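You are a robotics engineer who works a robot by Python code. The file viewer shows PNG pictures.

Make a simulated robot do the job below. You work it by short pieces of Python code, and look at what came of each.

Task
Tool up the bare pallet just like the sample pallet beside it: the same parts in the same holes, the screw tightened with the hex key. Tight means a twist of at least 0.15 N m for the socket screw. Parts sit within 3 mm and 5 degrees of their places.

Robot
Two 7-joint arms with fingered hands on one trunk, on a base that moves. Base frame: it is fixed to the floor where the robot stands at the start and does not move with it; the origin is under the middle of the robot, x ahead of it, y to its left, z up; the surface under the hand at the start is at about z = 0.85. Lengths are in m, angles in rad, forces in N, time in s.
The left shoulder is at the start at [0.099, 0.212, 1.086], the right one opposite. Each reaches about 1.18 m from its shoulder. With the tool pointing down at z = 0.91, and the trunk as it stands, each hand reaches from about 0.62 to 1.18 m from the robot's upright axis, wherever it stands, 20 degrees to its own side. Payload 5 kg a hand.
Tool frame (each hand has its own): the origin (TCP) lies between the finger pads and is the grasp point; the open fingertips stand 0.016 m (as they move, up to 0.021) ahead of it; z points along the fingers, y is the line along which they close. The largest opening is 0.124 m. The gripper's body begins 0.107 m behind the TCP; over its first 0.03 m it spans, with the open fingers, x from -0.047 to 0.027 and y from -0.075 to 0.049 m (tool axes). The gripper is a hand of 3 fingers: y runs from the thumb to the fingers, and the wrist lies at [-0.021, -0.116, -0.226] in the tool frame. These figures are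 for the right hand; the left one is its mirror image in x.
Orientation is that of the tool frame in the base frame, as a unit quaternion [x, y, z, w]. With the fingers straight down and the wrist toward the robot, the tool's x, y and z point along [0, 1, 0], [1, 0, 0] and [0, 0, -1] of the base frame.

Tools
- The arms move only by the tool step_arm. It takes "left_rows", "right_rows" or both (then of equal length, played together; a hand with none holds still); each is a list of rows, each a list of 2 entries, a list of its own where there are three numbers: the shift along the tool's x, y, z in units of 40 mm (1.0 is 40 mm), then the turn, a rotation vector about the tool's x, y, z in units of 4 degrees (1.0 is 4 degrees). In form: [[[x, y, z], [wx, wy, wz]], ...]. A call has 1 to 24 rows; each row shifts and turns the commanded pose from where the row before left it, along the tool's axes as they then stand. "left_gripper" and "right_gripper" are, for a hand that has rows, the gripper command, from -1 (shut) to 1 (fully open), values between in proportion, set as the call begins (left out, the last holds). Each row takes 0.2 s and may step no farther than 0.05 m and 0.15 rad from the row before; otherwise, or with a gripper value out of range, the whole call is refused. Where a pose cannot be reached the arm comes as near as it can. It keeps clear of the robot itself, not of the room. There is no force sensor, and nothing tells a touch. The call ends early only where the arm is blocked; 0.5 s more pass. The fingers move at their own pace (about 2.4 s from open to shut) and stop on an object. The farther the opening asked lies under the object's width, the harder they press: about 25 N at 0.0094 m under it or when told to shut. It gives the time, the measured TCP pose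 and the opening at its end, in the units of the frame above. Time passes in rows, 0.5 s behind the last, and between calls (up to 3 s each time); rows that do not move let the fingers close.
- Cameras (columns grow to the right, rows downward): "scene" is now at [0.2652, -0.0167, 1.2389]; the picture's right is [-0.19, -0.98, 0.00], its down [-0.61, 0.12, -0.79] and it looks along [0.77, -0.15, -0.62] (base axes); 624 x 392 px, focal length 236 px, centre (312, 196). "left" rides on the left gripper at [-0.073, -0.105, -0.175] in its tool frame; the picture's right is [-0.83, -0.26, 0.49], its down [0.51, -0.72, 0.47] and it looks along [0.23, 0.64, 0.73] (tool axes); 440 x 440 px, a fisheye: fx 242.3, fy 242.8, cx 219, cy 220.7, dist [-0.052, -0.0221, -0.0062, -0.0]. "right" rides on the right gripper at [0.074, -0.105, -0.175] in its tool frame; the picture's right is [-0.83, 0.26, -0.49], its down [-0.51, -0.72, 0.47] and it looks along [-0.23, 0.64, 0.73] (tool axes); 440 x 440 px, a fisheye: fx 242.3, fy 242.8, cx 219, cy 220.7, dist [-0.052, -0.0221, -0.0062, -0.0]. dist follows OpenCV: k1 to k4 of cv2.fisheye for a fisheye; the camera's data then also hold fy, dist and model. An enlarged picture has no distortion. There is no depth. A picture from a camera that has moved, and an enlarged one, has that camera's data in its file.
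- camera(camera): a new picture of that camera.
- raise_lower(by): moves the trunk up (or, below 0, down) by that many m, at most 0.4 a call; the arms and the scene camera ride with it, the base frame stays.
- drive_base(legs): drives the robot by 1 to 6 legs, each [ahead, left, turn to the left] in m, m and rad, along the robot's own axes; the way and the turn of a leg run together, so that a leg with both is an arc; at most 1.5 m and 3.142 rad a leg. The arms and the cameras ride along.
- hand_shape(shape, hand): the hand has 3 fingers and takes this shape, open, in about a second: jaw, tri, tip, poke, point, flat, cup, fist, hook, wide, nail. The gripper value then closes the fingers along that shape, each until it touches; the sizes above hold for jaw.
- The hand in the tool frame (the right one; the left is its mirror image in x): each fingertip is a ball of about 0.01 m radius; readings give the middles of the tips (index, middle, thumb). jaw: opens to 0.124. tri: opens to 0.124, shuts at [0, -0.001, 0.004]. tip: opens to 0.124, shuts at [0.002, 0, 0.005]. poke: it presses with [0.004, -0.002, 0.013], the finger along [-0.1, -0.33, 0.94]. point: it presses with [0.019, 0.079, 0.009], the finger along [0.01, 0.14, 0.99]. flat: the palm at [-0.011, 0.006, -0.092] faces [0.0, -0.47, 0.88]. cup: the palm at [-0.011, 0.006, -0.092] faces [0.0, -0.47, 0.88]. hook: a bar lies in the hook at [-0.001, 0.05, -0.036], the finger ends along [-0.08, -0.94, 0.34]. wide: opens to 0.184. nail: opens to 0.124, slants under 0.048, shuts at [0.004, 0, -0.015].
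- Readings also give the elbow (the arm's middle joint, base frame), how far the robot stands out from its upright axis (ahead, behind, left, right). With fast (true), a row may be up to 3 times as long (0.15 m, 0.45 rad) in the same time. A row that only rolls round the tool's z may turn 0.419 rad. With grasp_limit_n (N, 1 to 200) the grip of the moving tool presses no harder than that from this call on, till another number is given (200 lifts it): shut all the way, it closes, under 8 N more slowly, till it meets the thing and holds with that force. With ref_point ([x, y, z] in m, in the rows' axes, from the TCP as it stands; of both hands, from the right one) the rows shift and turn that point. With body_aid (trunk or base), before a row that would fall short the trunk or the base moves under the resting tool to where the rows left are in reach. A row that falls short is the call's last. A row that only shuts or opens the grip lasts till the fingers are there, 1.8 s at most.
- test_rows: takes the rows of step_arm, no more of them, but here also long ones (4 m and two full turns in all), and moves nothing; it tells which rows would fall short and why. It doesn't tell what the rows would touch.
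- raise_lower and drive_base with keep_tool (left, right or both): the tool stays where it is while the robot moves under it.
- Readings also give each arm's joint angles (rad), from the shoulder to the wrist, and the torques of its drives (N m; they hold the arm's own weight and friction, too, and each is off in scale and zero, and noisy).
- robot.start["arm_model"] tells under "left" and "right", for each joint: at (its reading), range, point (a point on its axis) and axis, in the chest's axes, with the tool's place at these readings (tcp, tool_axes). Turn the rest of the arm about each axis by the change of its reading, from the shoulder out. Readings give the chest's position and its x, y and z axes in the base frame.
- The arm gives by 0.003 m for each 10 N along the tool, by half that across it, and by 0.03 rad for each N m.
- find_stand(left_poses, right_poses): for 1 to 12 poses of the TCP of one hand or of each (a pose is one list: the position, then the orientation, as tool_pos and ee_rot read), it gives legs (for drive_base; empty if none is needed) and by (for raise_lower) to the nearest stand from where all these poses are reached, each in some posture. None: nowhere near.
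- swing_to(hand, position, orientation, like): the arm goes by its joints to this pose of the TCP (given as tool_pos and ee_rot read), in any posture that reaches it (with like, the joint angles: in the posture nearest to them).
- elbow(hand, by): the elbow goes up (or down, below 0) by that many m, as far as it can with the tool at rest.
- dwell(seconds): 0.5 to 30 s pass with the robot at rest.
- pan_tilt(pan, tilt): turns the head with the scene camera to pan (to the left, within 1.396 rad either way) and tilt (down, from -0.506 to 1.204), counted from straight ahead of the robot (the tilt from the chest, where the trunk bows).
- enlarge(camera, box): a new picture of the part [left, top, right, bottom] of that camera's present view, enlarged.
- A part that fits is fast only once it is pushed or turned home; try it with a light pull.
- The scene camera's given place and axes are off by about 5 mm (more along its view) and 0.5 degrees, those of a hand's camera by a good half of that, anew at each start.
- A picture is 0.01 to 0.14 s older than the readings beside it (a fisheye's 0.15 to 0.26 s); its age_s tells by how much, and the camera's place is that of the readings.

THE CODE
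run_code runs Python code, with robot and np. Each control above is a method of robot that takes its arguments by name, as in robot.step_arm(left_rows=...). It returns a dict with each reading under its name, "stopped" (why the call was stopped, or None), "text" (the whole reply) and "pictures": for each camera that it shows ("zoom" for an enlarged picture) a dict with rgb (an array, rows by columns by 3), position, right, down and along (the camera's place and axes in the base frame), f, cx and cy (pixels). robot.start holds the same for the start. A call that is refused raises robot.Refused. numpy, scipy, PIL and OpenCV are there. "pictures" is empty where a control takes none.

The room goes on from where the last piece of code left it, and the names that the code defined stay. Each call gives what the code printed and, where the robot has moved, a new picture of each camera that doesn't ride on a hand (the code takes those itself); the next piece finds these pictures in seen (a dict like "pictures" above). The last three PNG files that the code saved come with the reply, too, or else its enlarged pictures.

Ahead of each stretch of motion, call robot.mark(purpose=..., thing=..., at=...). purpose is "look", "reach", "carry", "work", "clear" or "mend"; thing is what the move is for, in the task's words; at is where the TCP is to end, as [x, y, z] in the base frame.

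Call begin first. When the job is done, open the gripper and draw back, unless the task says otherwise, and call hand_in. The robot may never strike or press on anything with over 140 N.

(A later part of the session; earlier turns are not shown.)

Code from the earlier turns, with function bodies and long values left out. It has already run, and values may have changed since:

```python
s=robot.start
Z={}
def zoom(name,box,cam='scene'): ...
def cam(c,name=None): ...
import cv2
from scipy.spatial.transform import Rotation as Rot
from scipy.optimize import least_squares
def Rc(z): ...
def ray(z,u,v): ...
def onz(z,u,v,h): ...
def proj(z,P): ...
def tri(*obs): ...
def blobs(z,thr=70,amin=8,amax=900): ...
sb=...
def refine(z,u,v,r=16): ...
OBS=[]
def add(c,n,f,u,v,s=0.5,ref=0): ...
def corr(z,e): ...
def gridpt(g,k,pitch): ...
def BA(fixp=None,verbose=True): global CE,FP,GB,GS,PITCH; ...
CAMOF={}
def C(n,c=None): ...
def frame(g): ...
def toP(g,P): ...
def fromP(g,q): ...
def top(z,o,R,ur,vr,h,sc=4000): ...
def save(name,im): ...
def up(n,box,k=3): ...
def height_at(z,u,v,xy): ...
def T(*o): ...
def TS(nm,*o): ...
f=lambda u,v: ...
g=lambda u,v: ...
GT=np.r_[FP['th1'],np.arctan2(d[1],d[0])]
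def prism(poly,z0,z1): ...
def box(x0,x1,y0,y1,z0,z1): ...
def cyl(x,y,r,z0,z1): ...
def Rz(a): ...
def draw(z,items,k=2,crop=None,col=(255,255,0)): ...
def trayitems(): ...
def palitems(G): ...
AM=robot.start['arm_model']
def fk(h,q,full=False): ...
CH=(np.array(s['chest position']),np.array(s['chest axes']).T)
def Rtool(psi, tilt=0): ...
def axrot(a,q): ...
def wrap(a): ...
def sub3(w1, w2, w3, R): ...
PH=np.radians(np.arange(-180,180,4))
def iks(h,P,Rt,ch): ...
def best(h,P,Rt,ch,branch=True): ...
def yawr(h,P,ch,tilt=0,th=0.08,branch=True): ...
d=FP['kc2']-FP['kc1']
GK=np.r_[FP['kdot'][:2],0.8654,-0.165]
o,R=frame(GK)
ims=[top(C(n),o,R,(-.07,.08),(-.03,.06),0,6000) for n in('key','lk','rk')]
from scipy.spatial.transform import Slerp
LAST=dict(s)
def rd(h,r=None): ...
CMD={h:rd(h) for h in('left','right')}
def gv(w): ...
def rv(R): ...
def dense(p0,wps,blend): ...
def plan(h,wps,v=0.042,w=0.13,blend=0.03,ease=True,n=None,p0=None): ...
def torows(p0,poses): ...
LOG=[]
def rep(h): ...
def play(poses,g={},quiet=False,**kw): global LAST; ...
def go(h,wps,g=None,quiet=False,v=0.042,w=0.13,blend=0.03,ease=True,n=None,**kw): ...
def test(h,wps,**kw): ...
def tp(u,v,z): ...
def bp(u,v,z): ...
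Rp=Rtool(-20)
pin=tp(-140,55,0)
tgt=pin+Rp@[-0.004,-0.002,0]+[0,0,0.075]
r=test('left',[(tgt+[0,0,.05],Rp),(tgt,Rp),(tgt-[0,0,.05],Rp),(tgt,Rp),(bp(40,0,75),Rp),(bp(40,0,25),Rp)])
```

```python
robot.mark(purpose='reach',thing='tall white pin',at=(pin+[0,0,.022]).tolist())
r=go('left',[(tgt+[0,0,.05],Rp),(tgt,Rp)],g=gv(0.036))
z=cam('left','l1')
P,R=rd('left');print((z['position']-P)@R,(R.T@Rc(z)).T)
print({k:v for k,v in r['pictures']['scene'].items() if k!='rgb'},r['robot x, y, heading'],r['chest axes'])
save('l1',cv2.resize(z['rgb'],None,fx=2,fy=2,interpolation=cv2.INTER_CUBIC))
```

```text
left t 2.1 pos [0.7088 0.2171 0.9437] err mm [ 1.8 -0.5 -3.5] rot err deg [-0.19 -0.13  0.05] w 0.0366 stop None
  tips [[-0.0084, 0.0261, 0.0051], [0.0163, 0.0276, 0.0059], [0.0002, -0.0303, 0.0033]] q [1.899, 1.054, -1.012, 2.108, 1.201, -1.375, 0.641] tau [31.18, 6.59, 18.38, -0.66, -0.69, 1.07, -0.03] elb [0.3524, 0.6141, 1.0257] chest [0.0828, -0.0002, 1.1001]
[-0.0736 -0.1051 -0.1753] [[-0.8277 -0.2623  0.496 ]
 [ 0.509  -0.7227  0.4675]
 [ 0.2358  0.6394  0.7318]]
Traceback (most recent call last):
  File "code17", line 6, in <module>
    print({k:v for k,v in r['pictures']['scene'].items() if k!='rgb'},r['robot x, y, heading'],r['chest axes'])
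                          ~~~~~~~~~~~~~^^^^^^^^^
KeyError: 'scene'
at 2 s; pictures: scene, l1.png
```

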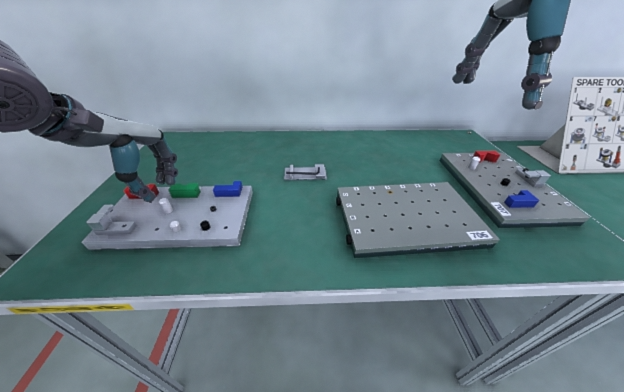

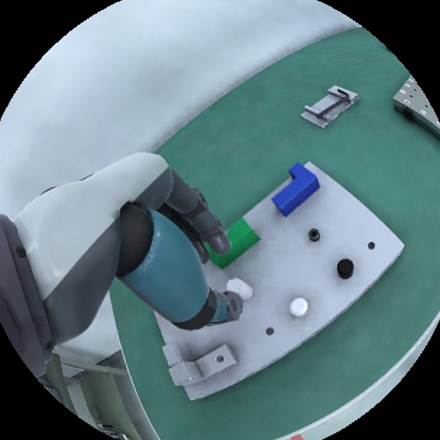

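```python
print({k:v for k,v in seen['scene'].items() if k!='rgb'},LAST['robot x, y, heading'],LAST['chest axes'])
z=zoom('t3',[105,150,209,215])
z=zoom('l1a',[185,220,295,330],'left')
z=zoom('l1b',[255,200,395,340],'left')
z=robot.enlarge(camera='scene',box=[330,175,434,240])['pictures']['zoom']
print([np.round(np.array(refine(z,u,v,18))-refine(Z['b1'],u,v,18),2) for n,u,v in sb.values() if n=='b1'][::3])
P,R=fk('left',LAST['left_joint angles']);print(CH[0]+CH[1]@P,np.degrees(rv(CH[1]@R@Rp.T)))
save('o1',np.hstack([draw(C('l1a'),trayitems()),draw(C('l1b'),trayitems())]))
save('o2',draw(C('t3'),trayitems()))
```

```text
{'position': array([ 0.2649, -0.0167,  1.2402]), 'right': array([-0.1881, -0.9822,  0.    ]), 'down': array([-0.6085,  0.1165, -0.785 ]), 'along': array([ 0.771 , -0.1476, -0.6195]), 'f': 236.0, 'cx': 312.0, 'cy': 196.0, 'age_s': 0.039} [0.0025, 0.0018, -0.0] [[0.808, 0.0, -0.5892], [0.0, 1.0, 0.0], [0.5892, 0.0, 0.808]]
t3 (392, 624, 3) {'position': array([ 0.2649, -0.0167,  1.2402]), 'right': array([-0.1881, -0.9822,  0.    ]), 'down': array([-0.6085,  0.1165, -0.785 ]), 'along': array([ 0.771 , -0.1476, -0.6195]), 'f': 1416.3, 'cx': 1242.0, 'cy': 277.0, 'age_s': 0.039}
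l1a (440, 440, 3) {'position': array([0.5845, 0.1843, 1.1188]), 'right': array([-0.5278, -0.6902, -0.495 ]), 'down': array([-0.5046,  0.7235, -0.471 ]), 'along': array([ 0.6832,  0.0011, -0.7302]), 'f': 852.2, 'cx': 132.9, 'cy': 2.3, 'age_s': 0.228}
l1b (440, 440, 3) {'position': array([0.5845, 0.1843, 1.1188]), 'right': array([-0.5278, -0.6902, -0.495 ]), 'down': array([-0.5046,  0.7235, -0.471 ]), 'along': array([ 0.6832,  0.0011, -0.7302]), 'f': 446.8, 'cx': -67.4, 'cy': 73.0, 'age_s': 0.228}
[array([-0.52,  1.9 ]), array([-1.01,  1.95]), array([-0.81,  1.89]), array([-1.21,  1.95]), array([-1.1 ,  1.99]), array([-1.04,  1.83])]
[0.7097 0.2154 0.9439] [-0.1358 -0.1803  0.0323]
at 2 s; pictures: l1b.png, o1.png, o2.png
```

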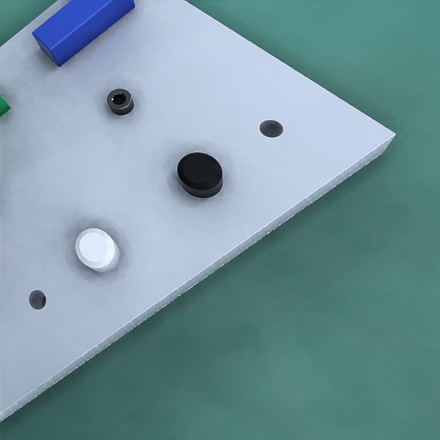

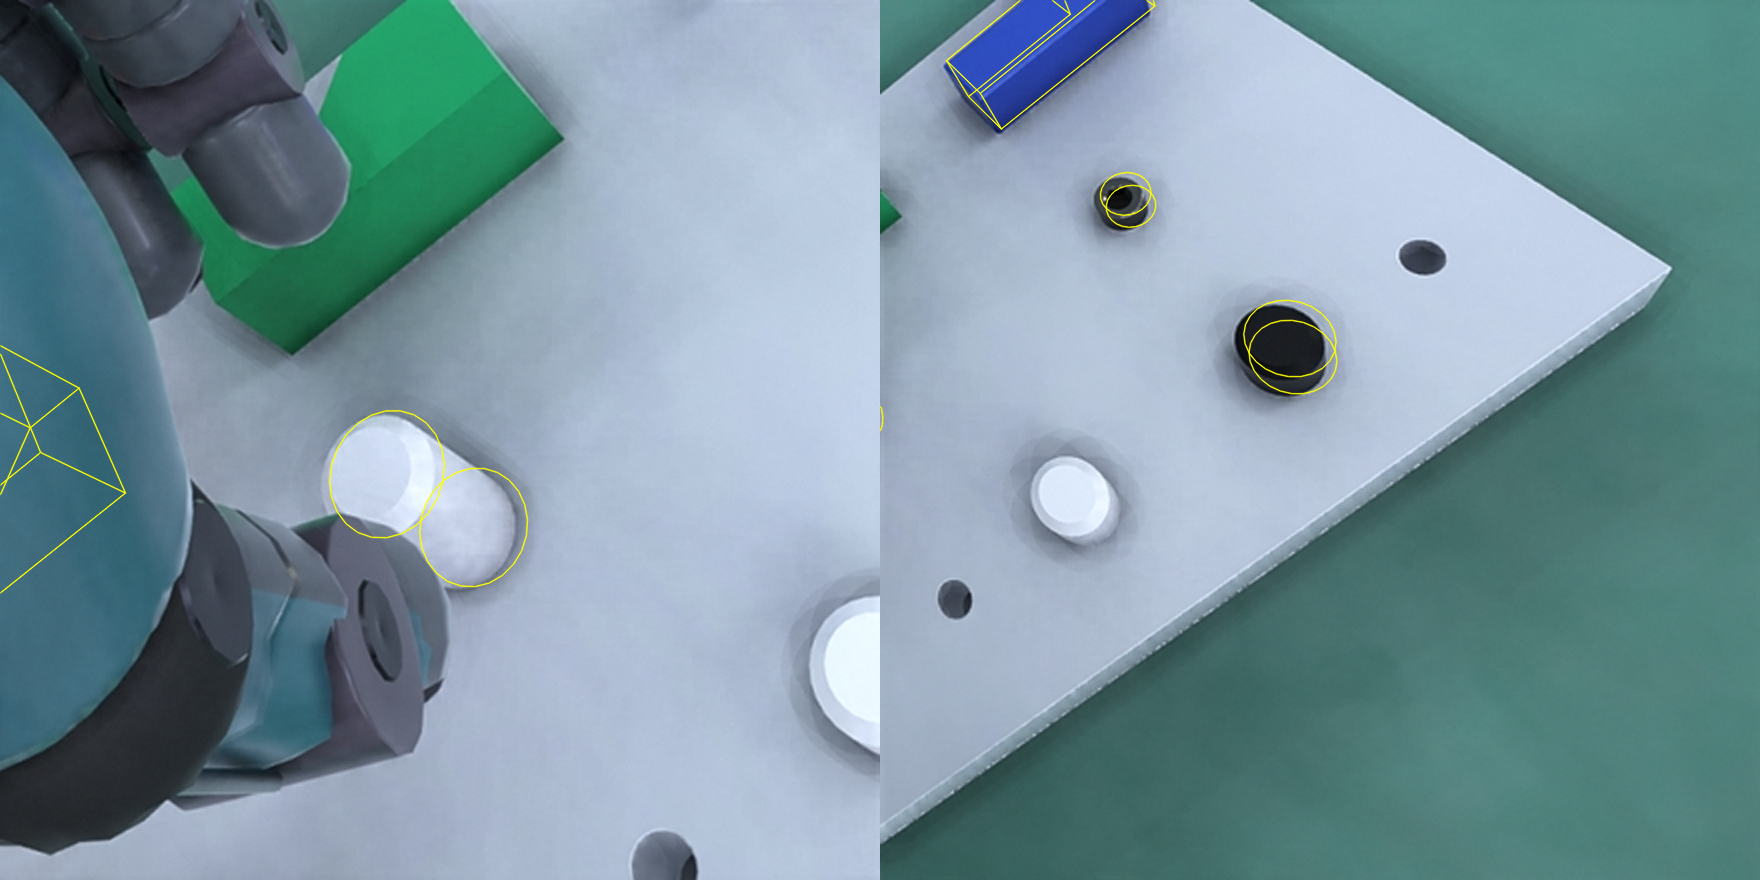

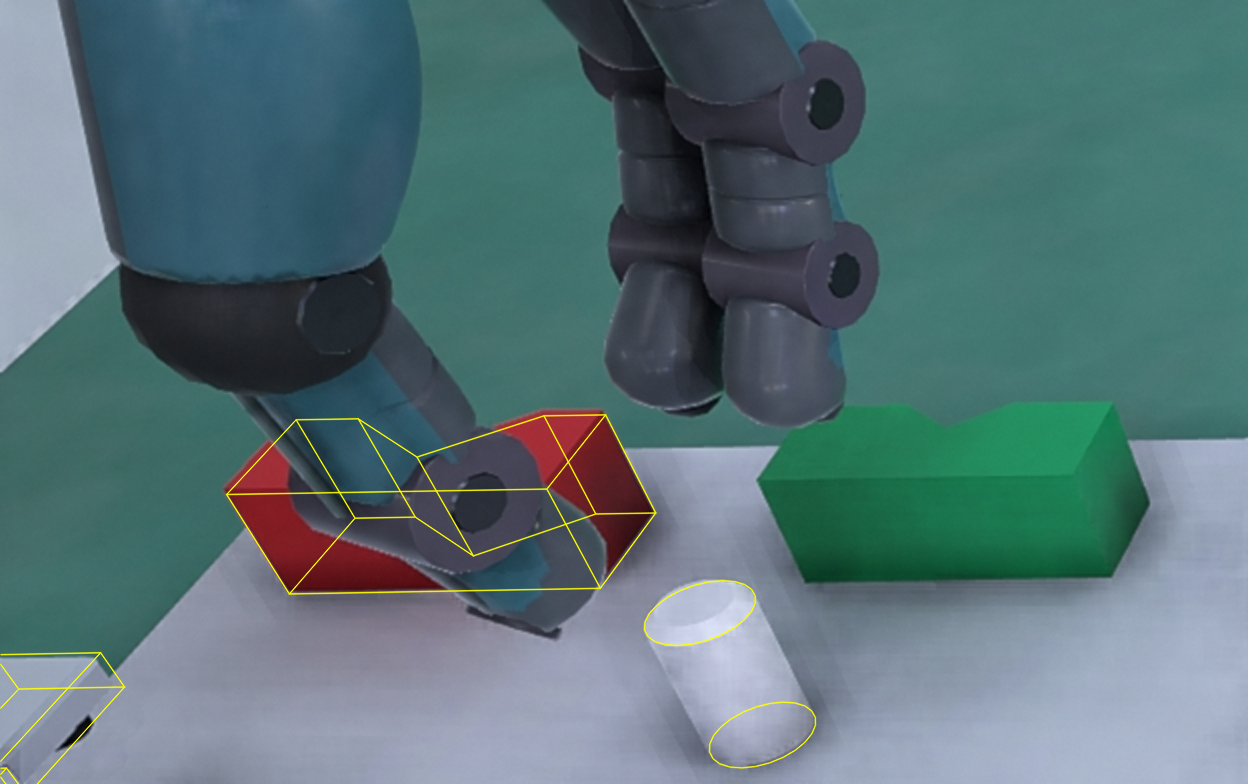

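```python
h2=lambda u,v:((u+.5)/2-.5,(v+.5)/2-.5)
zoom('l1c',[295,75,365,145],'left');zoom('l1d',[385,60,440,140],'left');zoom('l1e',[160,310,290,410],'left')
add('left','l1a','wpin',*h2(371,471),1);add('left','l1a','g1',*h2(292,354),1);add('left','l1a','g2',*h2(564,139),1)
add('left','l1b','th1',*h2(1422.5-880,257),.6);add('left','l1b','th2',*h2(955-880,599),.6);add('left','l1b','tc2',*h2(1671-880,268),1)
add('left','l1b','screw',*h2(1120-880,197),1);add('left','l1b','wshort',*h2(1068-880,490),1)
add('scene','t3','g1',*h2(805,582),1);add('scene','t3','g2',*h2(1111,576),1);add('scene','t3','wpin',*h2(699,605),1)
add('left','lt3','g1',*h2(1297-880,226),1);add('left','lt3','g2',*h2(1537-880,142),1)
BA(0.04)
P,R=rd('left');tips=P+np.array(LAST['left_fingertips'])@R.T
print(T(('t3',*h2(784,367)),('l1a',*h2(277,172))),T(('t3',*h2(663,350)),('l1a',*h2(130,245))),tips)
```

```text
l1c (440, 440, 3) {'position': array([0.5845, 0.1843, 1.1188]), 'right': array([-0.5278, -0.6902, -0.495 ]), 'down': array([-0.5046,  0.7235, -0.471 ]), 'along': array([ 0.6832,  0.0011, -0.7302]), 'f': 781.6, 'cx': -266.2, 'cy': 703.3, 'age_s': 0.228}
l1d (440, 440, 3) {'position': array([0.5845, 0.1843, 1.1188]), 'right': array([-0.5278, -0.6902, -0.495 ]), 'down': array([-0.5046,  0.7235, -0.471 ]), 'along': array([ 0.6832,  0.0011, -0.7302]), 'f': 259.0, 'cx': -115.7, 'cy': 555.3, 'age_s': 0.228}
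l1e (440, 440, 3) {'position': array([0.5845, 0.1843, 1.1188]), 'right': array([-0.5278, -0.6902, -0.495 ]), 'down': array([-0.5046,  0.7235, -0.471 ]), 'along': array([ 0.6832,  0.0011, -0.7302]), 'f': 566.4, 'cx': 197.2, 'cy': -213.1, 'age_s': 0.228}
cost 21.0214836901613 259
{'scene': array([-0.0007,  0.0004,  0.0064, -0.019 ,  0.0126, -0.0023]), 'left': array([ 0.0004, -0.0034,  0.0052,  0.0022, -0.003 ,  0.0006]), 'right': array([ 0.0017,  0.0013, -0.0025, -0.0004,  0.0024, -0.0065])}
GB [ 0.5682 -0.2072  0.8749 -0.1043] [0.0015 0.0014 0.0026 0.0029] GS [ 0.7796 -0.5853  0.875  -1.7276] pitch 0.04000001010722701 1.0000579059949309e-06
g1 [0.7598 0.2229 0.8701]
g2 [0.7501 0.1637 0.8703]
kc1 [ 0.8571 -0.1742  0.8607]
kc2 [ 0.8616 -0.1488  0.8602]
kc3 [ 0.8173 -0.0507  0.8498]
kdot [ 0.8174 -0.1037  0.8669]
screw [0.6979 0.1206 0.8787]
tc1 [0.7756 0.0375 0.8698]
tc2 [0.603  0.0651 0.8695]
th1 [0.6376 0.0899 0.8697]
th2 [0.6598 0.2288 0.8697]
wpin [0.7149 0.2198 0.9006]
wshort [0.654  0.1886 0.8841]
[]
(array([0.7354, 0.1977, 0.9369]), [0.0005, 0.0005]) (array([0.7449, 0.2199, 0.9372]), [0.0009, 0.0009]) [[0.7305 0.2003 0.9387]
 [0.7403 0.223  0.9379]
 [0.6804 0.2276 0.9403]]
at 2 s; pictures: l1c.png, l1d.png, l1e.png
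```

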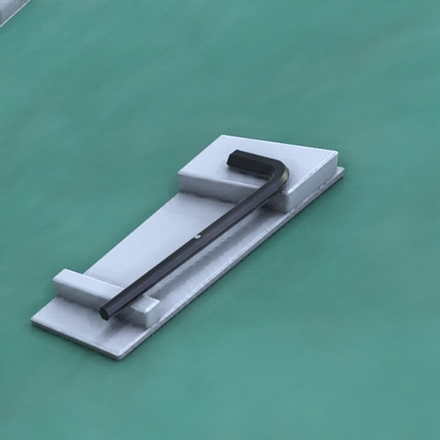

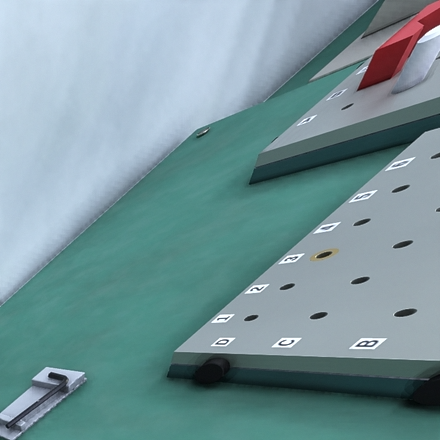

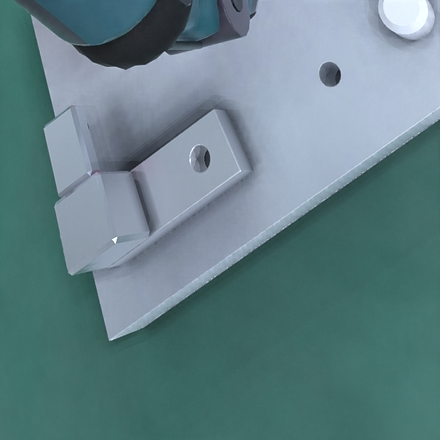

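```python
from scipy.sparse import lil_matrix
def orth(R): U,_,Vt=np.linalg.svd(R);return U@Vt
# stops: id -> readings ; picture -> stop
STOP={0:{k:v for k,v in s.items() if k!='pictures'},1:dict(LAST)}
PST={n:(1 if n in('t3','l1','l1a','l1b','l1c','l1d','l1e') else 0) for n in Z}
MS={'left':[],'right':[]}
def addmount(h,z,r):
    P,R=rd(h,r);MS[h].append(((z['position']-P)@R,orth(R.T@Rc(z))))
addmount('left',Z['left0'],s);addmount('left',Z['l1'],LAST);addmount('right',Z['right0'],s)
MIR=np.diag([-1,1,1.])
def nomount(h):
    o='right' if h=='left' else 'left'
    ps=[m[0] for m in MS[h]]+[MIR@m[0] for m in MS[o]];Rs=[m[1] for m in MS[h]]+[MIR@m[1]@MIR for m in MS[o]]
    return np.mean(ps,0),Rot.from_matrix(Rs).mean().as_matrix()
def toolfromcam(h,z):
    p,Rm=nomount(h);R=orth(Rc(z))@Rm.T;return np.array(z['position'])-R@p,R
def newstop():
    global CUR
    CUR=max(STOP)+1;STOP[CUR]={k:v for k,v in LAST.items() if k!='pictures'};return CUR
CUR=1
for n,u,v in(('t3',784,367),('l1a',277,172)): add('scene' if n=='t3' else 'left',n,('tip','left',1,0),*h2(u,v),2)
for n,u,v in(('t3',663,350),('l1a',130,245)): add('scene' if n=='t3' else 'left',n,('tip','left',1,1),*h2(u,v),3)
add('left','l1c','kdot',197.5,237,1);add('left','l1c','kc3',117,358,1.5);add('left','l1c','kc1',221,135.5,1.5)
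for k,(u,v) in dict(D1=(251,317.7),D2=(287,286.5),D4=(362,222),C1=(319,315.3),C2=(360.5,280.3),C3=(403,244),B1=(405.5,312.5)).items(): add('left','l1d','b'+k,u,v,0.7)
PE={}
def isgrid(f): return isinstance(f,str) and len(f)==3 and f[0] in 'bs' and f[1] in 'ABCD' and f[2].isdigit()
def BA(verbose=True,sp=0.0007,sr=0.002):
    global CE,GB,GS,FP,PE,GT
    free=sorted({o[2] for o in OBS if isinstance(o[2],str) and not isgrid(o[2])})
    init=[FP[f] if f in FP else tri(*[(C(o[1],o[0]),o[3],o[4]) for o in OBS if o[2]==f])[0] for f in free]
    keys=sorted({(o[0],PST[o[1]]) for o in OBS})
    rep_={(o[0],PST[o[1]]):o[1] for o in OBS}
    x0=np.r_[CE['scene'],CE['left'],CE['right'],GB,GS,np.ravel(init),np.ravel([PE.get(k,np.zeros(6)) for k in keys])];n0=26+3*len(free)
    def un(x): return dict(scene=x[0:6],left=x[6:12],right=x[12:18]),x[18:22],x[22:26],{f:x[26+3*i:29+3*i] for i,f in enumerate(free)},{k:x[n0+6*i:n0+6*i+6] for i,k in enumerate(keys)}
    byp={}
    for o in OBS: byp.setdefault((o[0],o[1]),[]).append(o)
    nm={h:nomount(h) for h in('left','right')}
    R0={k:orth(Rc(Z[n])) for k,n in rep_.items()}
    def res(x):
        ce,gb,gs,fp,pe=un(x);r=[];cams={};tools={}
        for k in keys:
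            c=k[0];R=R0[k];p=np.array(Z[rep_[k]]['position']);e=pe[k]
            dR=cv2.Rodrigues(e[3:])[0]
            if c!='scene':
                Rt=R@nm[c][1].T;Pt=p-Rt@nm[c][0]+e[:3];Rt=dR@Rt;tools[k]=(Pt,Rt);p=Pt+Rt@nm[c][0];R=dR@R
            else: p=p+e[:3];R=dR@R
            cams[k]=(p+R@ce[c][:3],R@cv2.Rodrigues(ce[c][3:])[0])
        for (c,n),os_ in byp.items():
            z=dict(Z[n]);z['position'],R=cams[(c,PST[n])];z['right'],z['down'],z['along']=R.T;Ps=[]
            for o in os_:
                f=o[2]
                if isinstance(f,tuple):
                    Pt,Rt=tools[(f[1],f[2])];Ps.append(Pt+Rt@STOP[f[2]][f[1]+'_fingertips'][f[3]])
                else: Ps.append(fp[f] if f in fp else gridpt(gb if f[0]=='b' else gs,f[1:],.04))
            r+=list(((proj(z,Ps)-[o[3:5] for o in os_])/np.array([o[5] for o in os_])[:,None]).ravel())
        r+=list(ce['scene']/[.004,.004,.006,.009,.009,.009])
        for c in('left','right'): r+=list(ce[c]/[.0025,.0025,.0035,.004,.004,.004])
        for k in keys:
            if k[0]=='scene': r+=list(pe[k]/[.0004,.0004,.0004,.0007,.0007,.0007])
            else:
                r+=list(pe[k]/[sp,sp,sp,sr,sr,sr]);P,R=rd(k[0],STOP[k[1]])
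                r+=list((tools[k][0]-P)/0.001)+list(cv2.Rodrigues(tools[k][1]@R.T)[0].ravel()/0.003)
        r.append((gb[2]-gs[2])/0.0003)
        for f in('th2','tc1','tc2','g1','g2'): r.append((fp['th1'][2]-fp[f][2])/0.0003)
        return np.array(r)
    so=least_squares(res,x0,x_scale=0.001,loss='soft_l1',max_nfev=25)
    CE,GB,GS,FP,PE=un(so.x)
    d=FP['th1']-FP['th2'];d2=FP['tc1']-FP['tc2']
    GT=np.r_[FP['th1'],(np.arctan2(d[1],d[0])+np.pi/2+np.arctan2(d2[1],d2[0]))/2]
    if verbose:
        print('cost',round(so.cost,1),len(so.fun),CE);print('GB',GB,'GS',GS,'GT',GT)
        for k in keys: print(k,(PE[k]*1000).round(1),end=';')
        os_=[o for v in byp.values() for o in v];r=so.fun[:2*len(os_)].reshape(-1,2)
        print('\nout',[(o[1],o[2],np.round(q,1)) for o,q in zip(os_,r) if np.abs(q).max()>2.2])
def camname(n): return CAMOF.get(n) or ('left' if n[0]=='l' else 'right' if n[0]=='r' else 'scene')
def TOOL(n):
    c=camname(n);P,R=toolfromcam(c,Z[n]);e=PE.get((c,PST[n]),np.zeros(6));return P+e[:3],cv2.Rodrigues(e[3:])[0]@R
def C(n,c=None):
    c=c or camname(n);z=dict(Z[n]);e=PE.get((c,PST[n]),np.zeros(6));R=cv2.Rodrigues(e[3:])[0]@orth(Rc(z))
    if c=='scene': z['position']=np.array(z['position'])+e[:3]
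    else: Pt,Rt=TOOL(n);z['position']=Pt+Rt@nomount(c)[0]
    z['right'],z['down'],z['along']=R.T
    return corr(z,CE[c])
def zoom(name,box,cam='scene',sv=True):
    z=robot.enlarge(camera=cam,box=[float(b) for b in box])['pictures']['zoom'];Z[name]=z;PST[name]=CUR;CAMOF[name]=cam
    if sv: save(name,z['rgb'])
    return z
BA()
for f in('wpin','screw','wshort','g1','g2','th2'): print(f,FP[f],toP(GT,FP[f])*1000)
print(TOOL('l1a')[0],CMD['left'][0])
```

```text
cost 26.4 336 {'scene': array([-0.002 ,  0.0009,  0.0016, -0.0192,  0.0109, -0.0037]), 'left': array([-0.0012,  0.0007,  0.0007,  0.0027, -0.0024, -0.0038]), 'right': array([ 0.0003,  0.001 , -0.0068,  0.0003,  0.0014, -0.0068])}
GB [ 0.5648 -0.2044  0.8775 -0.1021] GS [ 0.7771 -0.5821  0.8775 -1.7254] GT [ 0.6328  0.0925  0.8731 -0.1557]
('left', 0) [ 0.5  1.  -0.3  2.2 -0.2  0.6];('left', 1) [-0.5 -0.6  0.2 -3.3  0.1  0.1];('right', 0) [-0.   0.2  0.  -0.7  0.1  1. ];('scene', 0) [ 0.   0.1  0.1  0.1 -0.1  0. ];('scene', 1) [-0.  -0.  -0.1 -0.1  0.1 -0. ];
out []
wpin [0.7096 0.2224 0.9035] [-140.2271   55.6575   30.4324]
screw [0.693  0.1234 0.882 ] [-39.8162  54.6435   8.8589]
wshort [0.6489 0.191  0.8875] [-99.7805   0.5456  14.4189]
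g1 [0.7544 0.2256 0.8731] [-150.2387   99.4136   -0.0151]
g2 [0.7451 0.1664 0.8731] [-90.4109  99.4047  -0.0058]
th2 [0.6545 0.2311 0.8732] [-140.2118   -0.0493    0.082 ]
[0.7086 0.2174 0.945 ] [0.707  0.2176 0.9472]
at 2 s; pictures: none, as the robot has not moved
```

```python
CMD['left']=TOOL('l1a')
pin=tp(-140.1,55.3,0)
gp=pin+Rp@[-0.004,-0.001,0]+[0,0,0.027]
robot.mark(purpose='reach',thing='tall white pin',at=gp.tolist())
go('left',[(gp,Rp)],v=0.02)
def hold(h,g,n=1,**kw): return play({h:[CMD[h]]*n},{h:g},**kw)
hold('left',-1,grasp_limit_n=20)
newstop()
def zp(name,c,P,half,sv=True):
    # zoom centred on world point P; half = half box size in raw px
    z=robot.camera(camera=c)['pictures'][c];u,v=proj(corr(z,CE[c]),P);H,W=z['rgb'].shape[:2]
    a,b=(half*624/392,half) if c=='scene' else (half,half)
    u=np.clip(u,a,W-a);v=np.clip(v,b,H-b)
    return zoom(name,np.round([u-a,v-b,u+a,v+b]),c,sv)
def big(n,k=2): return cv2.resize(Z[n]['rgb'],None,fx=k,fy=k,interpolation=cv2.INTER_CUBIC)
def side(*ims):
    H=max(i.shape[0] for i in ims);return np.hstack([np.pad(i,((0,H-i.shape[0]),(0,0),(0,0))) for i in ims])
zp('t4','scene',gp,33,False);zp('l2','left',gp,50,False);addmount('left',Z['l2'],LAST)
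save('o1',side(big('t4'),big('l2')))
```

```text
left t 3.3 pos [0.7057 0.218  0.9024] err mm [-1.2 -1.   2.3] rot err deg [-0.08 -0.48  0.21] w 0.0364 stop None
  tips [[-0.0079, 0.0277, 0.0051], [0.0163, 0.028, 0.0041], [0.0004, -0.0285, 0.003]] q [1.826, 1.075, -1.028, 2.129, 1.136, -1.314, 0.649] tau [29.64, 8.72, 15.89, 1.65, -0.26, 0.65, 0.18] elb [0.3418, 0.6163, 1.011] chest [0.0819, -0.0003, 1.0998]
left t 5.0 pos [0.706  0.2184 0.901 ] err mm [-0.9 -0.6  0.9] rot err deg [-0.03 -0.16  0.05] w 0.0101 stop None
  tips [[-0.0079, 0.0081, 0.0041], [0.0159, 0.0162, 0.0045], [-0.0003, -0.0123, 0.0011]] q [1.824, 1.073, -1.03, 2.126, 1.138, -1.316, 0.649] tau [31.9, 8.35, 19.16, 0.86, -0.5, 0.96, 0.0] elb [0.3418, 0.6163, 1.011] chest [0.083, -0.002, 1.0997]
at 5 s; pictures: scene
```

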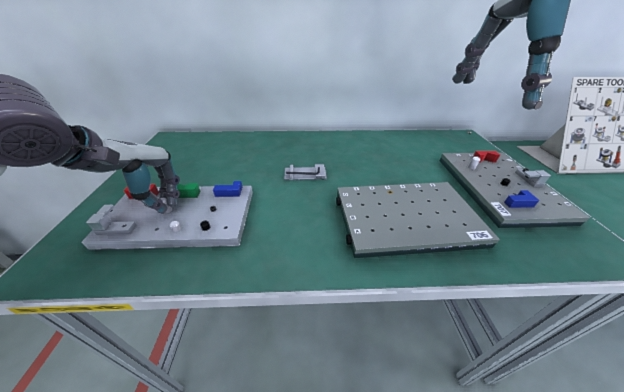

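View /workdir/runs/start0/o1.png

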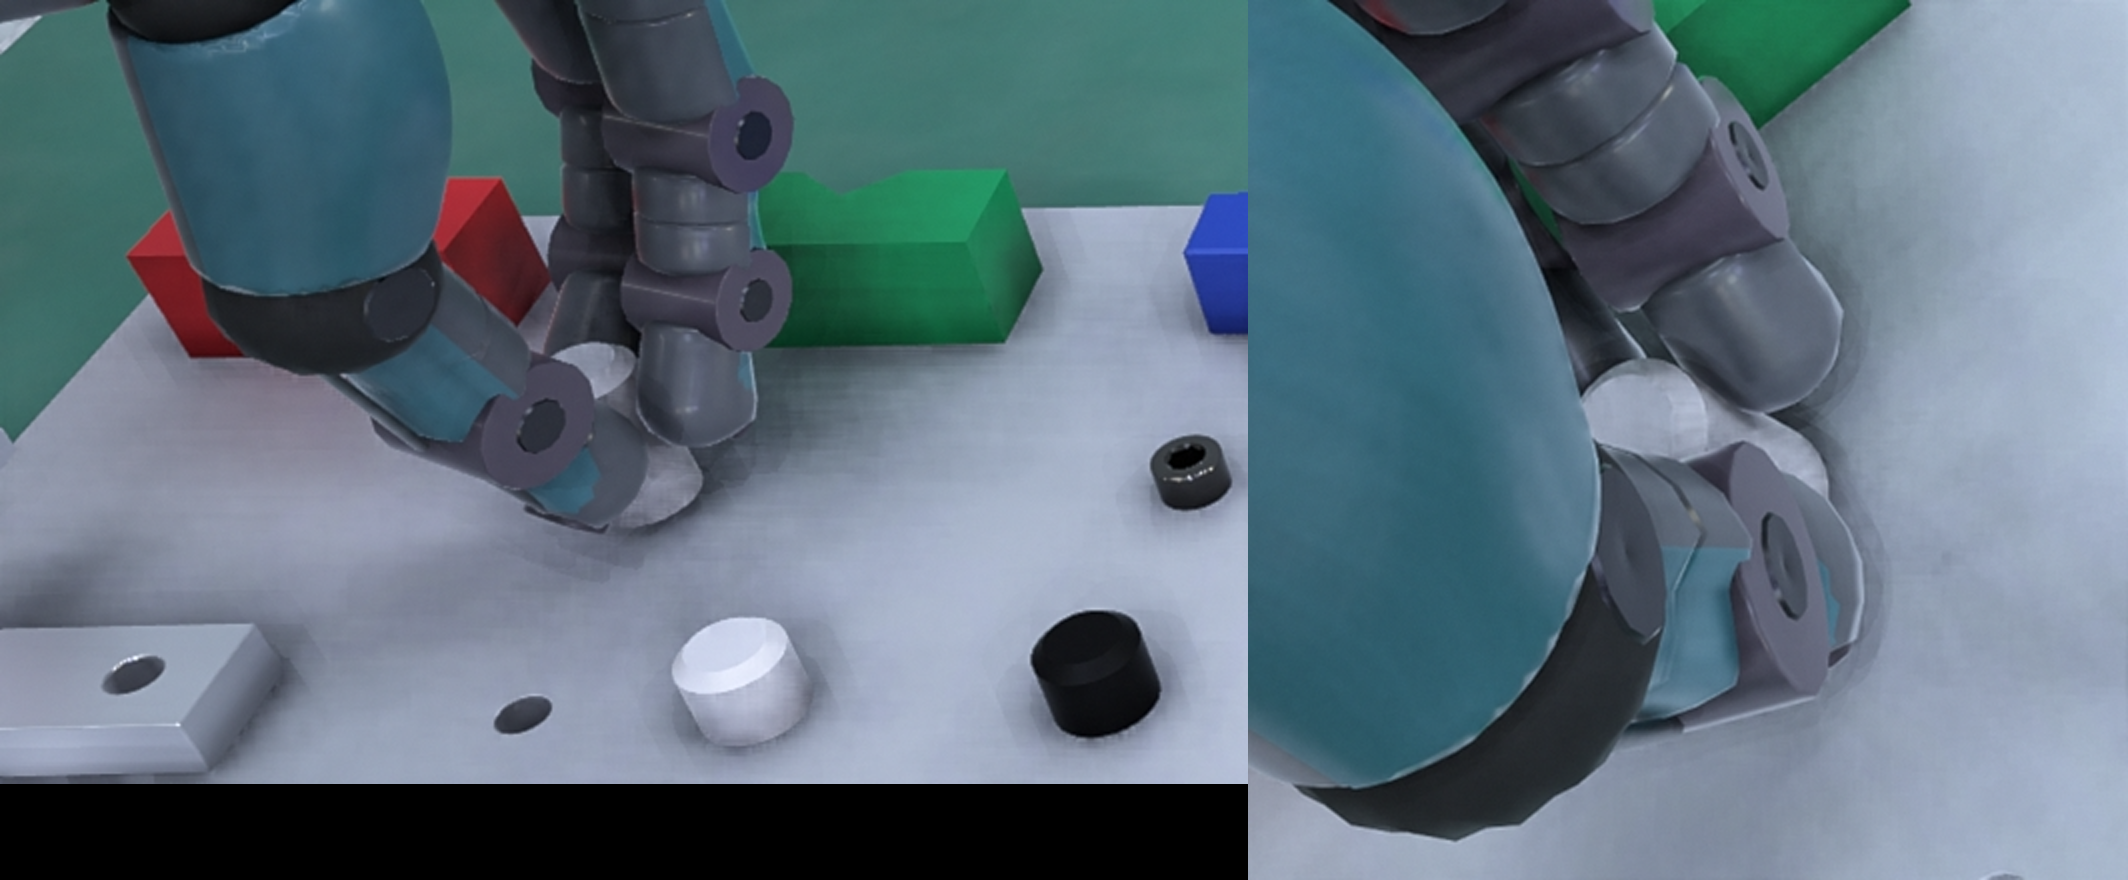

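```python
robot.mark(purpose='carry',thing='tall white pin',at=bp(40,0,27).tolist())
P0=CMD['left'][0].copy()
play({'left':[(P0+[0,0,d],Rp) for d in(.003,.008,.015,.024,.035,.045)]})
newstop()
zp('t5','scene',gp+[0,0,.02],33,False);zp('l3','left',gp+[0,0,.02],45,False);addmount('left',Z['l3'],LAST)
def show(*ims,name='o1'):
    im=side(*ims)
    k=min(1,1950/im.shape[1],1950/im.shape[0])
    if k<1: im=cv2.resize(im,None,fx=k,fy=k,interpolation=cv2.INTER_AREA)
    save(name,im)
show(big('t5'));show(big('l3'),name='o2')
```

```text
left t 6.7 pos [0.7062 0.2173 0.9465] err mm [-0.7 -1.7  1.4] rot err deg [-0.03 -0.16  0.05] w 0.0052 stop None
  tips [[-0.009, 0.0059, 0.0039], [0.0158, 0.0143, 0.0047], [0.0002, -0.0122, 0.0034]] q [1.897, 1.059, -1.011, 2.114, 1.204, -1.377, 0.641] tau [32.82, 5.97, 17.83, -0.75, -0.59, 1.02, -0.1] elb [0.3525, 0.6144, 1.0257] chest [0.0827, -0.0022, 1.1]
at 7 s; pictures: scene, o1.png, o2.png
```

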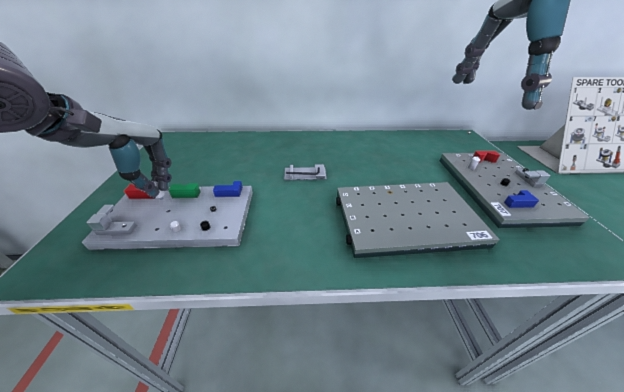

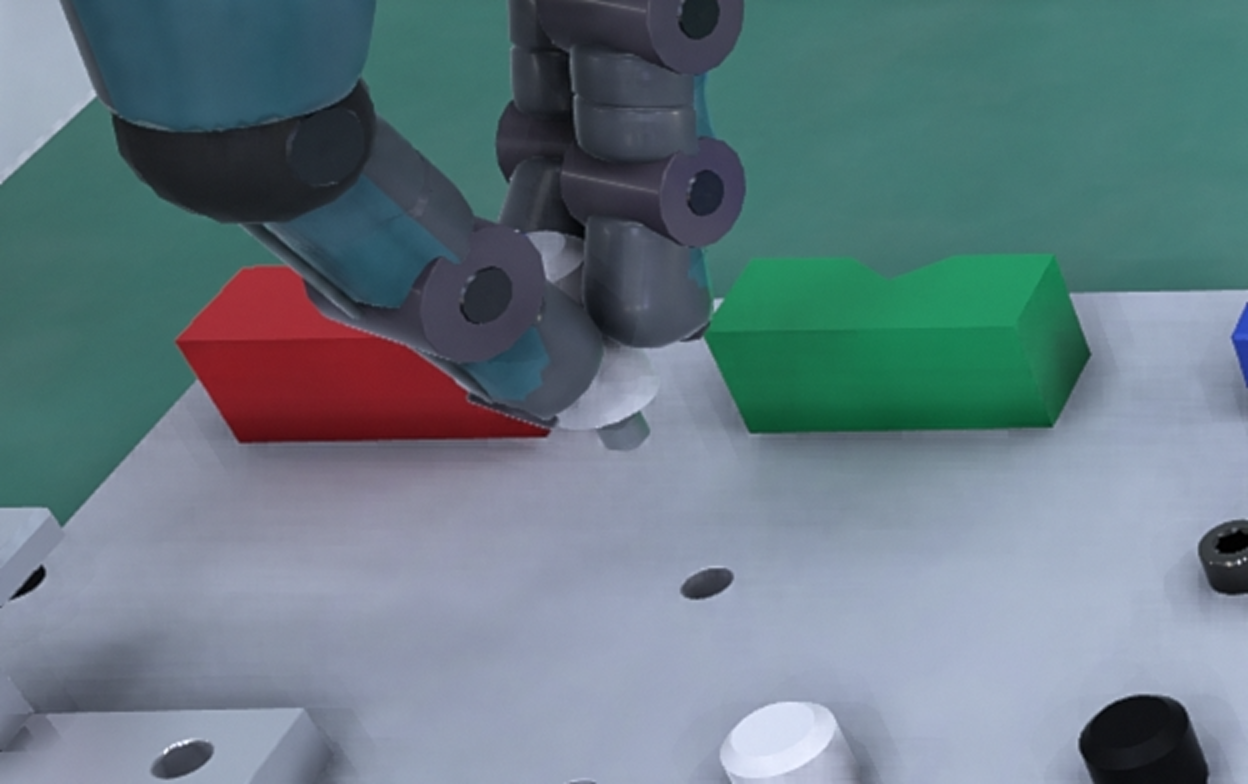

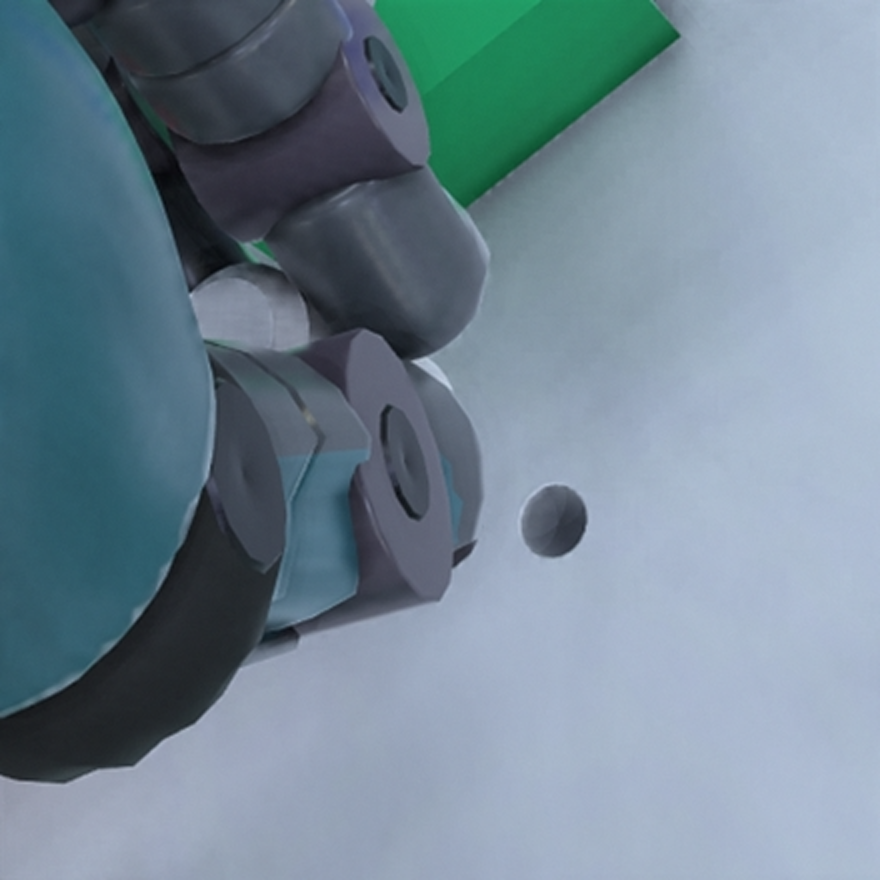

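```python
def crop(n,b,k,items=None,col=(255,255,0),gain=1.0,grid=10,z=None):
    z=dict(z or C(n))
    if gain!=1: z['rgb']=(255*(z['rgb']/255.)**(1/gain)).astype(np.uint8)
    im=draw(z,items or [],k,b,col).copy()
    if grid:
        for x in range(-(-b[0]//grid)*grid,b[2],grid):
            X=int((x-b[0]+.5)*k);cv2.line(im,(X,0),(X,8),(255,0,0),1)
            if x%(2*grid)==0: cv2.putText(im,str(x),(X-12,22),0,.45,(255,0,0),1,cv2.LINE_AA)
        for y in range(-(-b[1]//grid)*grid,b[3],grid):
            Y=int((y-b[1]+.5)*k);cv2.line(im,(0,Y),(8,Y),(255,0,0),1)
            if y%(2*grid)==0: cv2.putText(im,str(y),(10,Y+5),0,.45,(255,0,0),1,cv2.LINE_AA)
    return im
zoom('l3b',[255,200,395,340],'left',False);zoom('l3c',[205,240,280,315],'left',False)
show(crop('t5',(240,100,380,310),5),crop('l3c',(0,40,330,300),3))
```

```text
at 7 s; pictures: o1.png
```

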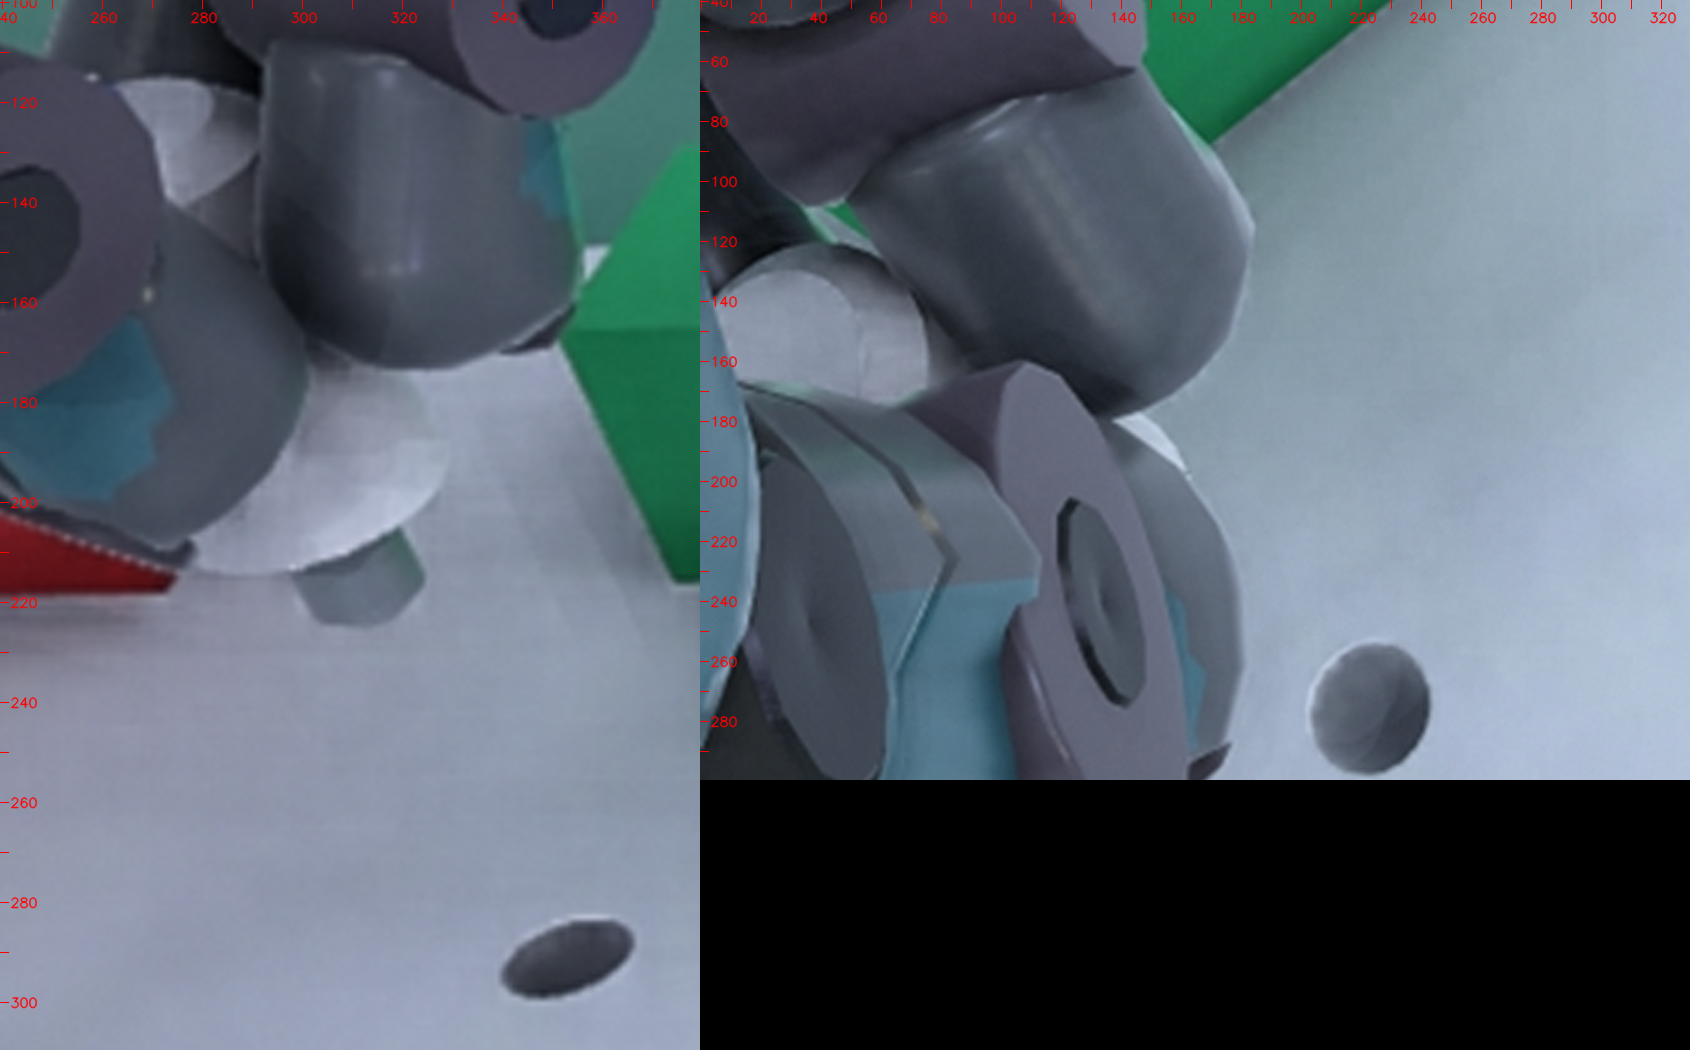

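```python
LAY=[]
def view(*specs,name='o1'):
    global LAY
    ims=[];LAY=[];x=0
    for sp in specs:
        n,b,k=sp[:3];im=crop(n,b,k,*sp[3:]);LAY.append((n,b,k,x,x+im.shape[1]));x+=im.shape[1];ims.append(im)
    assert x<=1990 and max(i.shape[0] for i in ims)<=1990,x
    save(name,side(*ims))
def px(X,Y,lay=None):
    for n,b,k,x0,x1 in (lay or LAY):
        if x0<=X<x1: return n,b[0]+(X-x0+.5)/k-.5,b[1]+(Y+.5)/k-.5
def mappt(f):
    return gridpt(GB if f[0]=='b' else GS,f[1:],.04) if isgrid(f) else FP[f]
def localize(c,stop,verbose=True):
    os_=[o for o in OBS if o[0]==c and PST[o[1]]==stop and isinstance(o[2],str) and (isgrid(o[2]) or o[2] in FP)]
    sg=np.array([.0004]*3+[.0007]*3) if c=='scene' else np.array([.0008]*3+[.003]*3)
    def res(e):
        PE[(c,stop)]=e;cc={n:C(n) for n in {o[1] for o in os_}}
        return np.r_[np.ravel([(proj(cc[o[1]],mappt(o[2]))-o[3:5])/o[5] for o in os_]),e/sg]
    so=least_squares(res,np.zeros(6),x_scale=.001,loss='soft_l1');res(so.x)
    if verbose: print('loc',c,stop,len(os_),(so.x*1000).round(1),'rms',np.sqrt(np.mean(so.fun[:-6]**2)).round(2),'max',np.abs(so.fun[:-6]).max().round(1))
def circ(x,y,r,z,n=181):
    t=np.linspace(0,2*np.pi,n);return np.c_[x+r*np.cos(t),y+r*np.sin(t),np.full(n,z)]
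def pdist(poly,p):
    a=poly[:-1];d=poly[1:]-a;L=(d*d).sum(1)+1e-12;t=np.clip(((p-a)*d).sum(1)/L,0,1);q=a+t[:,None]*d-p;i=(q*q).sum(1).argmin()
    return np.linalg.norm(q[i])*np.sign(d[i,0]*q[i,1]-d[i,1]*q[i,0]+1e-12)
def silh(z,o,R,x,y,r,z0,z1,sg):
    c=((np.array(z['position'])-o)@R)[:2]*1000-[x,y];a=np.arctan2(c[1],c[0])+sg*np.arccos(r/np.linalg.norm(c))
    return np.array([[x+r*np.cos(a),y+r*np.sin(a),z0-20],[x+r*np.cos(a),y+r*np.sin(a),z1+20]])
def fitpose(o0,R0,obs,extra=[],sp=.005,sr=.1,se=2.,verbose=True):
    # obs: (curve fn(extra)->('c',x,y,r,z)|('s',x,y,r,z0,z1,sg)|('l',a,b)|('p',a), [(pic,u,v),...])
    cams={p[0]:C(p[0]) for _,ps in obs for p in ps}
    def un(x): return o0+x[:3],cv2.Rodrigues(x[3:6])[0]@R0,np.array(extra)+x[6:]*1000
    def res(x):
        o,R,ex=un(x);r=[]
        for cv,ps in obs:
            cv=cv(ex) if callable(cv) else cv
            for n,u,v in ps:
                z=cams[n]
                if cv[0]=='p': r+=list(proj(z,o+R@np.array(cv[1])/1000)-[u,v]);continue
                pts=circ(*cv[1:]) if cv[0]=='c' else silh(z,o,R,*cv[1:]) if cv[0]=='s' else np.array(cv[1:],float)
                if cv[0]=='l': pts=np.array([pts[0]+(pts[0]-pts[1])*.3,pts[1]+(pts[1]-pts[0])*.3])
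                r.append(pdist(proj(z,o+pts@R.T/1000),np.array([u,v])))
        return np.r_[np.array(r)/.6,x[:3]/sp,x[3:6]/sr,x[6:]*1000/se]
    so=least_squares(res,np.zeros(6+len(extra)),x_scale=.001,loss='soft_l1');o,R,ex=un(so.x)
    sd=np.sqrt(np.diag(np.linalg.inv(so.jac.T@so.jac)))
    if verbose: print('fit o',o,'d mm',(so.x[:3]*1000).round(1),'rot deg',np.degrees(so.x[3:6]).round(1),'ex',ex.round(1),'sd',(sd[:3]*1000).round(2),np.degrees(sd[3:6]).round(1),'\n res',(so.fun[:-6-len(extra)]*.6).round(1))
    return o,R,ex
view(('t5',(240,100,380,310),5),('l3c',(0,40,330,300),3))
add('scene','t5','th3',*px(568,958)[1:],.5);add('left','l3c','th3',*px(1370,708)[1:],.5)
add('scene','t5','g1',*h2(750,432),1);add('scene','t5','g2',*h2(1051,426),1);add('left','l3','g2',*h2(680,36),1)
for f in('th1','th2'):
    u,v=proj(C('l3b'),FP[f]);print(u,v,refine(Z['l3b'],u,v,20));add('left','l3b',f,u,v,.8,20)
FP['th3']=tp(-140,55,0)
localize('left',CUR);localize('scene',CUR)
print(toP(GT,onz(C('t5'),*px(568,958)[1:],GT[2])),toP(GT,onz(C('l3c'),*px(1370,708)[1:],GT[2])))
Pl=lambda *a:[px(*p) for p in a]
obs=[(lambda e:('c',0,0,e[1],30.4),Pl((140,80),(175,78),(207,92),(208,120),(185,140),(740,287),(790,269),(835,285),(858,325),(860,370))),
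(lambda e:('c',0,0,9,e[2]),Pl((245,95),(245,155),(190,197),(760,258),(820,242),(875,255),(915,305),(927,360))),
(('c',0,0,9,.4),Pl((210,567),(270,575),(340,559),(400,527),(440,485),(1150,425),(1175,450))),
(('s',0,0,9,0,28,1),Pl((425,400))),
(lambda e:('c',0,0,4,-e[0]),Pl((330,622),(360,627),(395,613),(420,590))),
(('s',0,0,4,-10,0,1),Pl((412,550))),(('s',0,0,4,-10,0,-1),Pl((303,595)))]
o,R,ex=fitpose(tp(-140,55,45),np.eye(3),obs,[11,6,27.5])
Pt,Rt=TOOL('l3c');print(Pt,(o-Pt)@Rt,R[:,2]@Rt,R[:,2])
it=[(cyl(0,0,9,.4,ex[2])+cyl(0,0,ex[1],30.4,30.4)+cyl(0,0,4,-ex[0],0),o,R)]
view(('t5',(240,100,380,310),5,it),('l3c',(0,40,330,300),3,it))
```

```text
267.61797726038344 125.05241558137578 (np.float64(268.3515151515152), np.float64(121.74242424242425))
36.55156861637006 294.17693043280076 (np.float64(33.92164179104478), np.float64(293.3805970149254))
loc left 3 4 [ 0.1 -0.2 -4.2  0.4  0.2 -0.4] rms 0.33 max 0.6
loc scene 3 3 [ 0.  -0.1 -0.  -0.1  0.1 -0.2] rms 0.43 max 0.7
[-0.1399  0.0549  0.    ] [-0.14   0.055  0.   ]
fit o [0.707  0.2227 0.92  ] d mm [-1.9  0.4  1.9] rot deg [-4.   0.8  0.1] ex [ 9.3  6.6 28. ] sd [0.45 0.16 0.5 ] [0.3 0.6 5.7] 
 res [-2.7 -3.2 -3.1 -0.8  1.7  1.6  0.1 -0.6  0.1  1.2 -2.9  1.5  2.7  0.8  0.9 -0.2 -0.2 -0.2  0.3 -1.7 -2.7 -2.8 -2.3  3.4  0.4 -1.1  1.2 -0.3 -0.3
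  0.2  0.6 -1.5]
[0.7062 0.218  0.9424] [ 0.0047 -0.0009  0.0224] [ 0.0696 -0.0088 -0.9975] [0.0135 0.0692 0.9975]
at 7 s; pictures: o1.png
```

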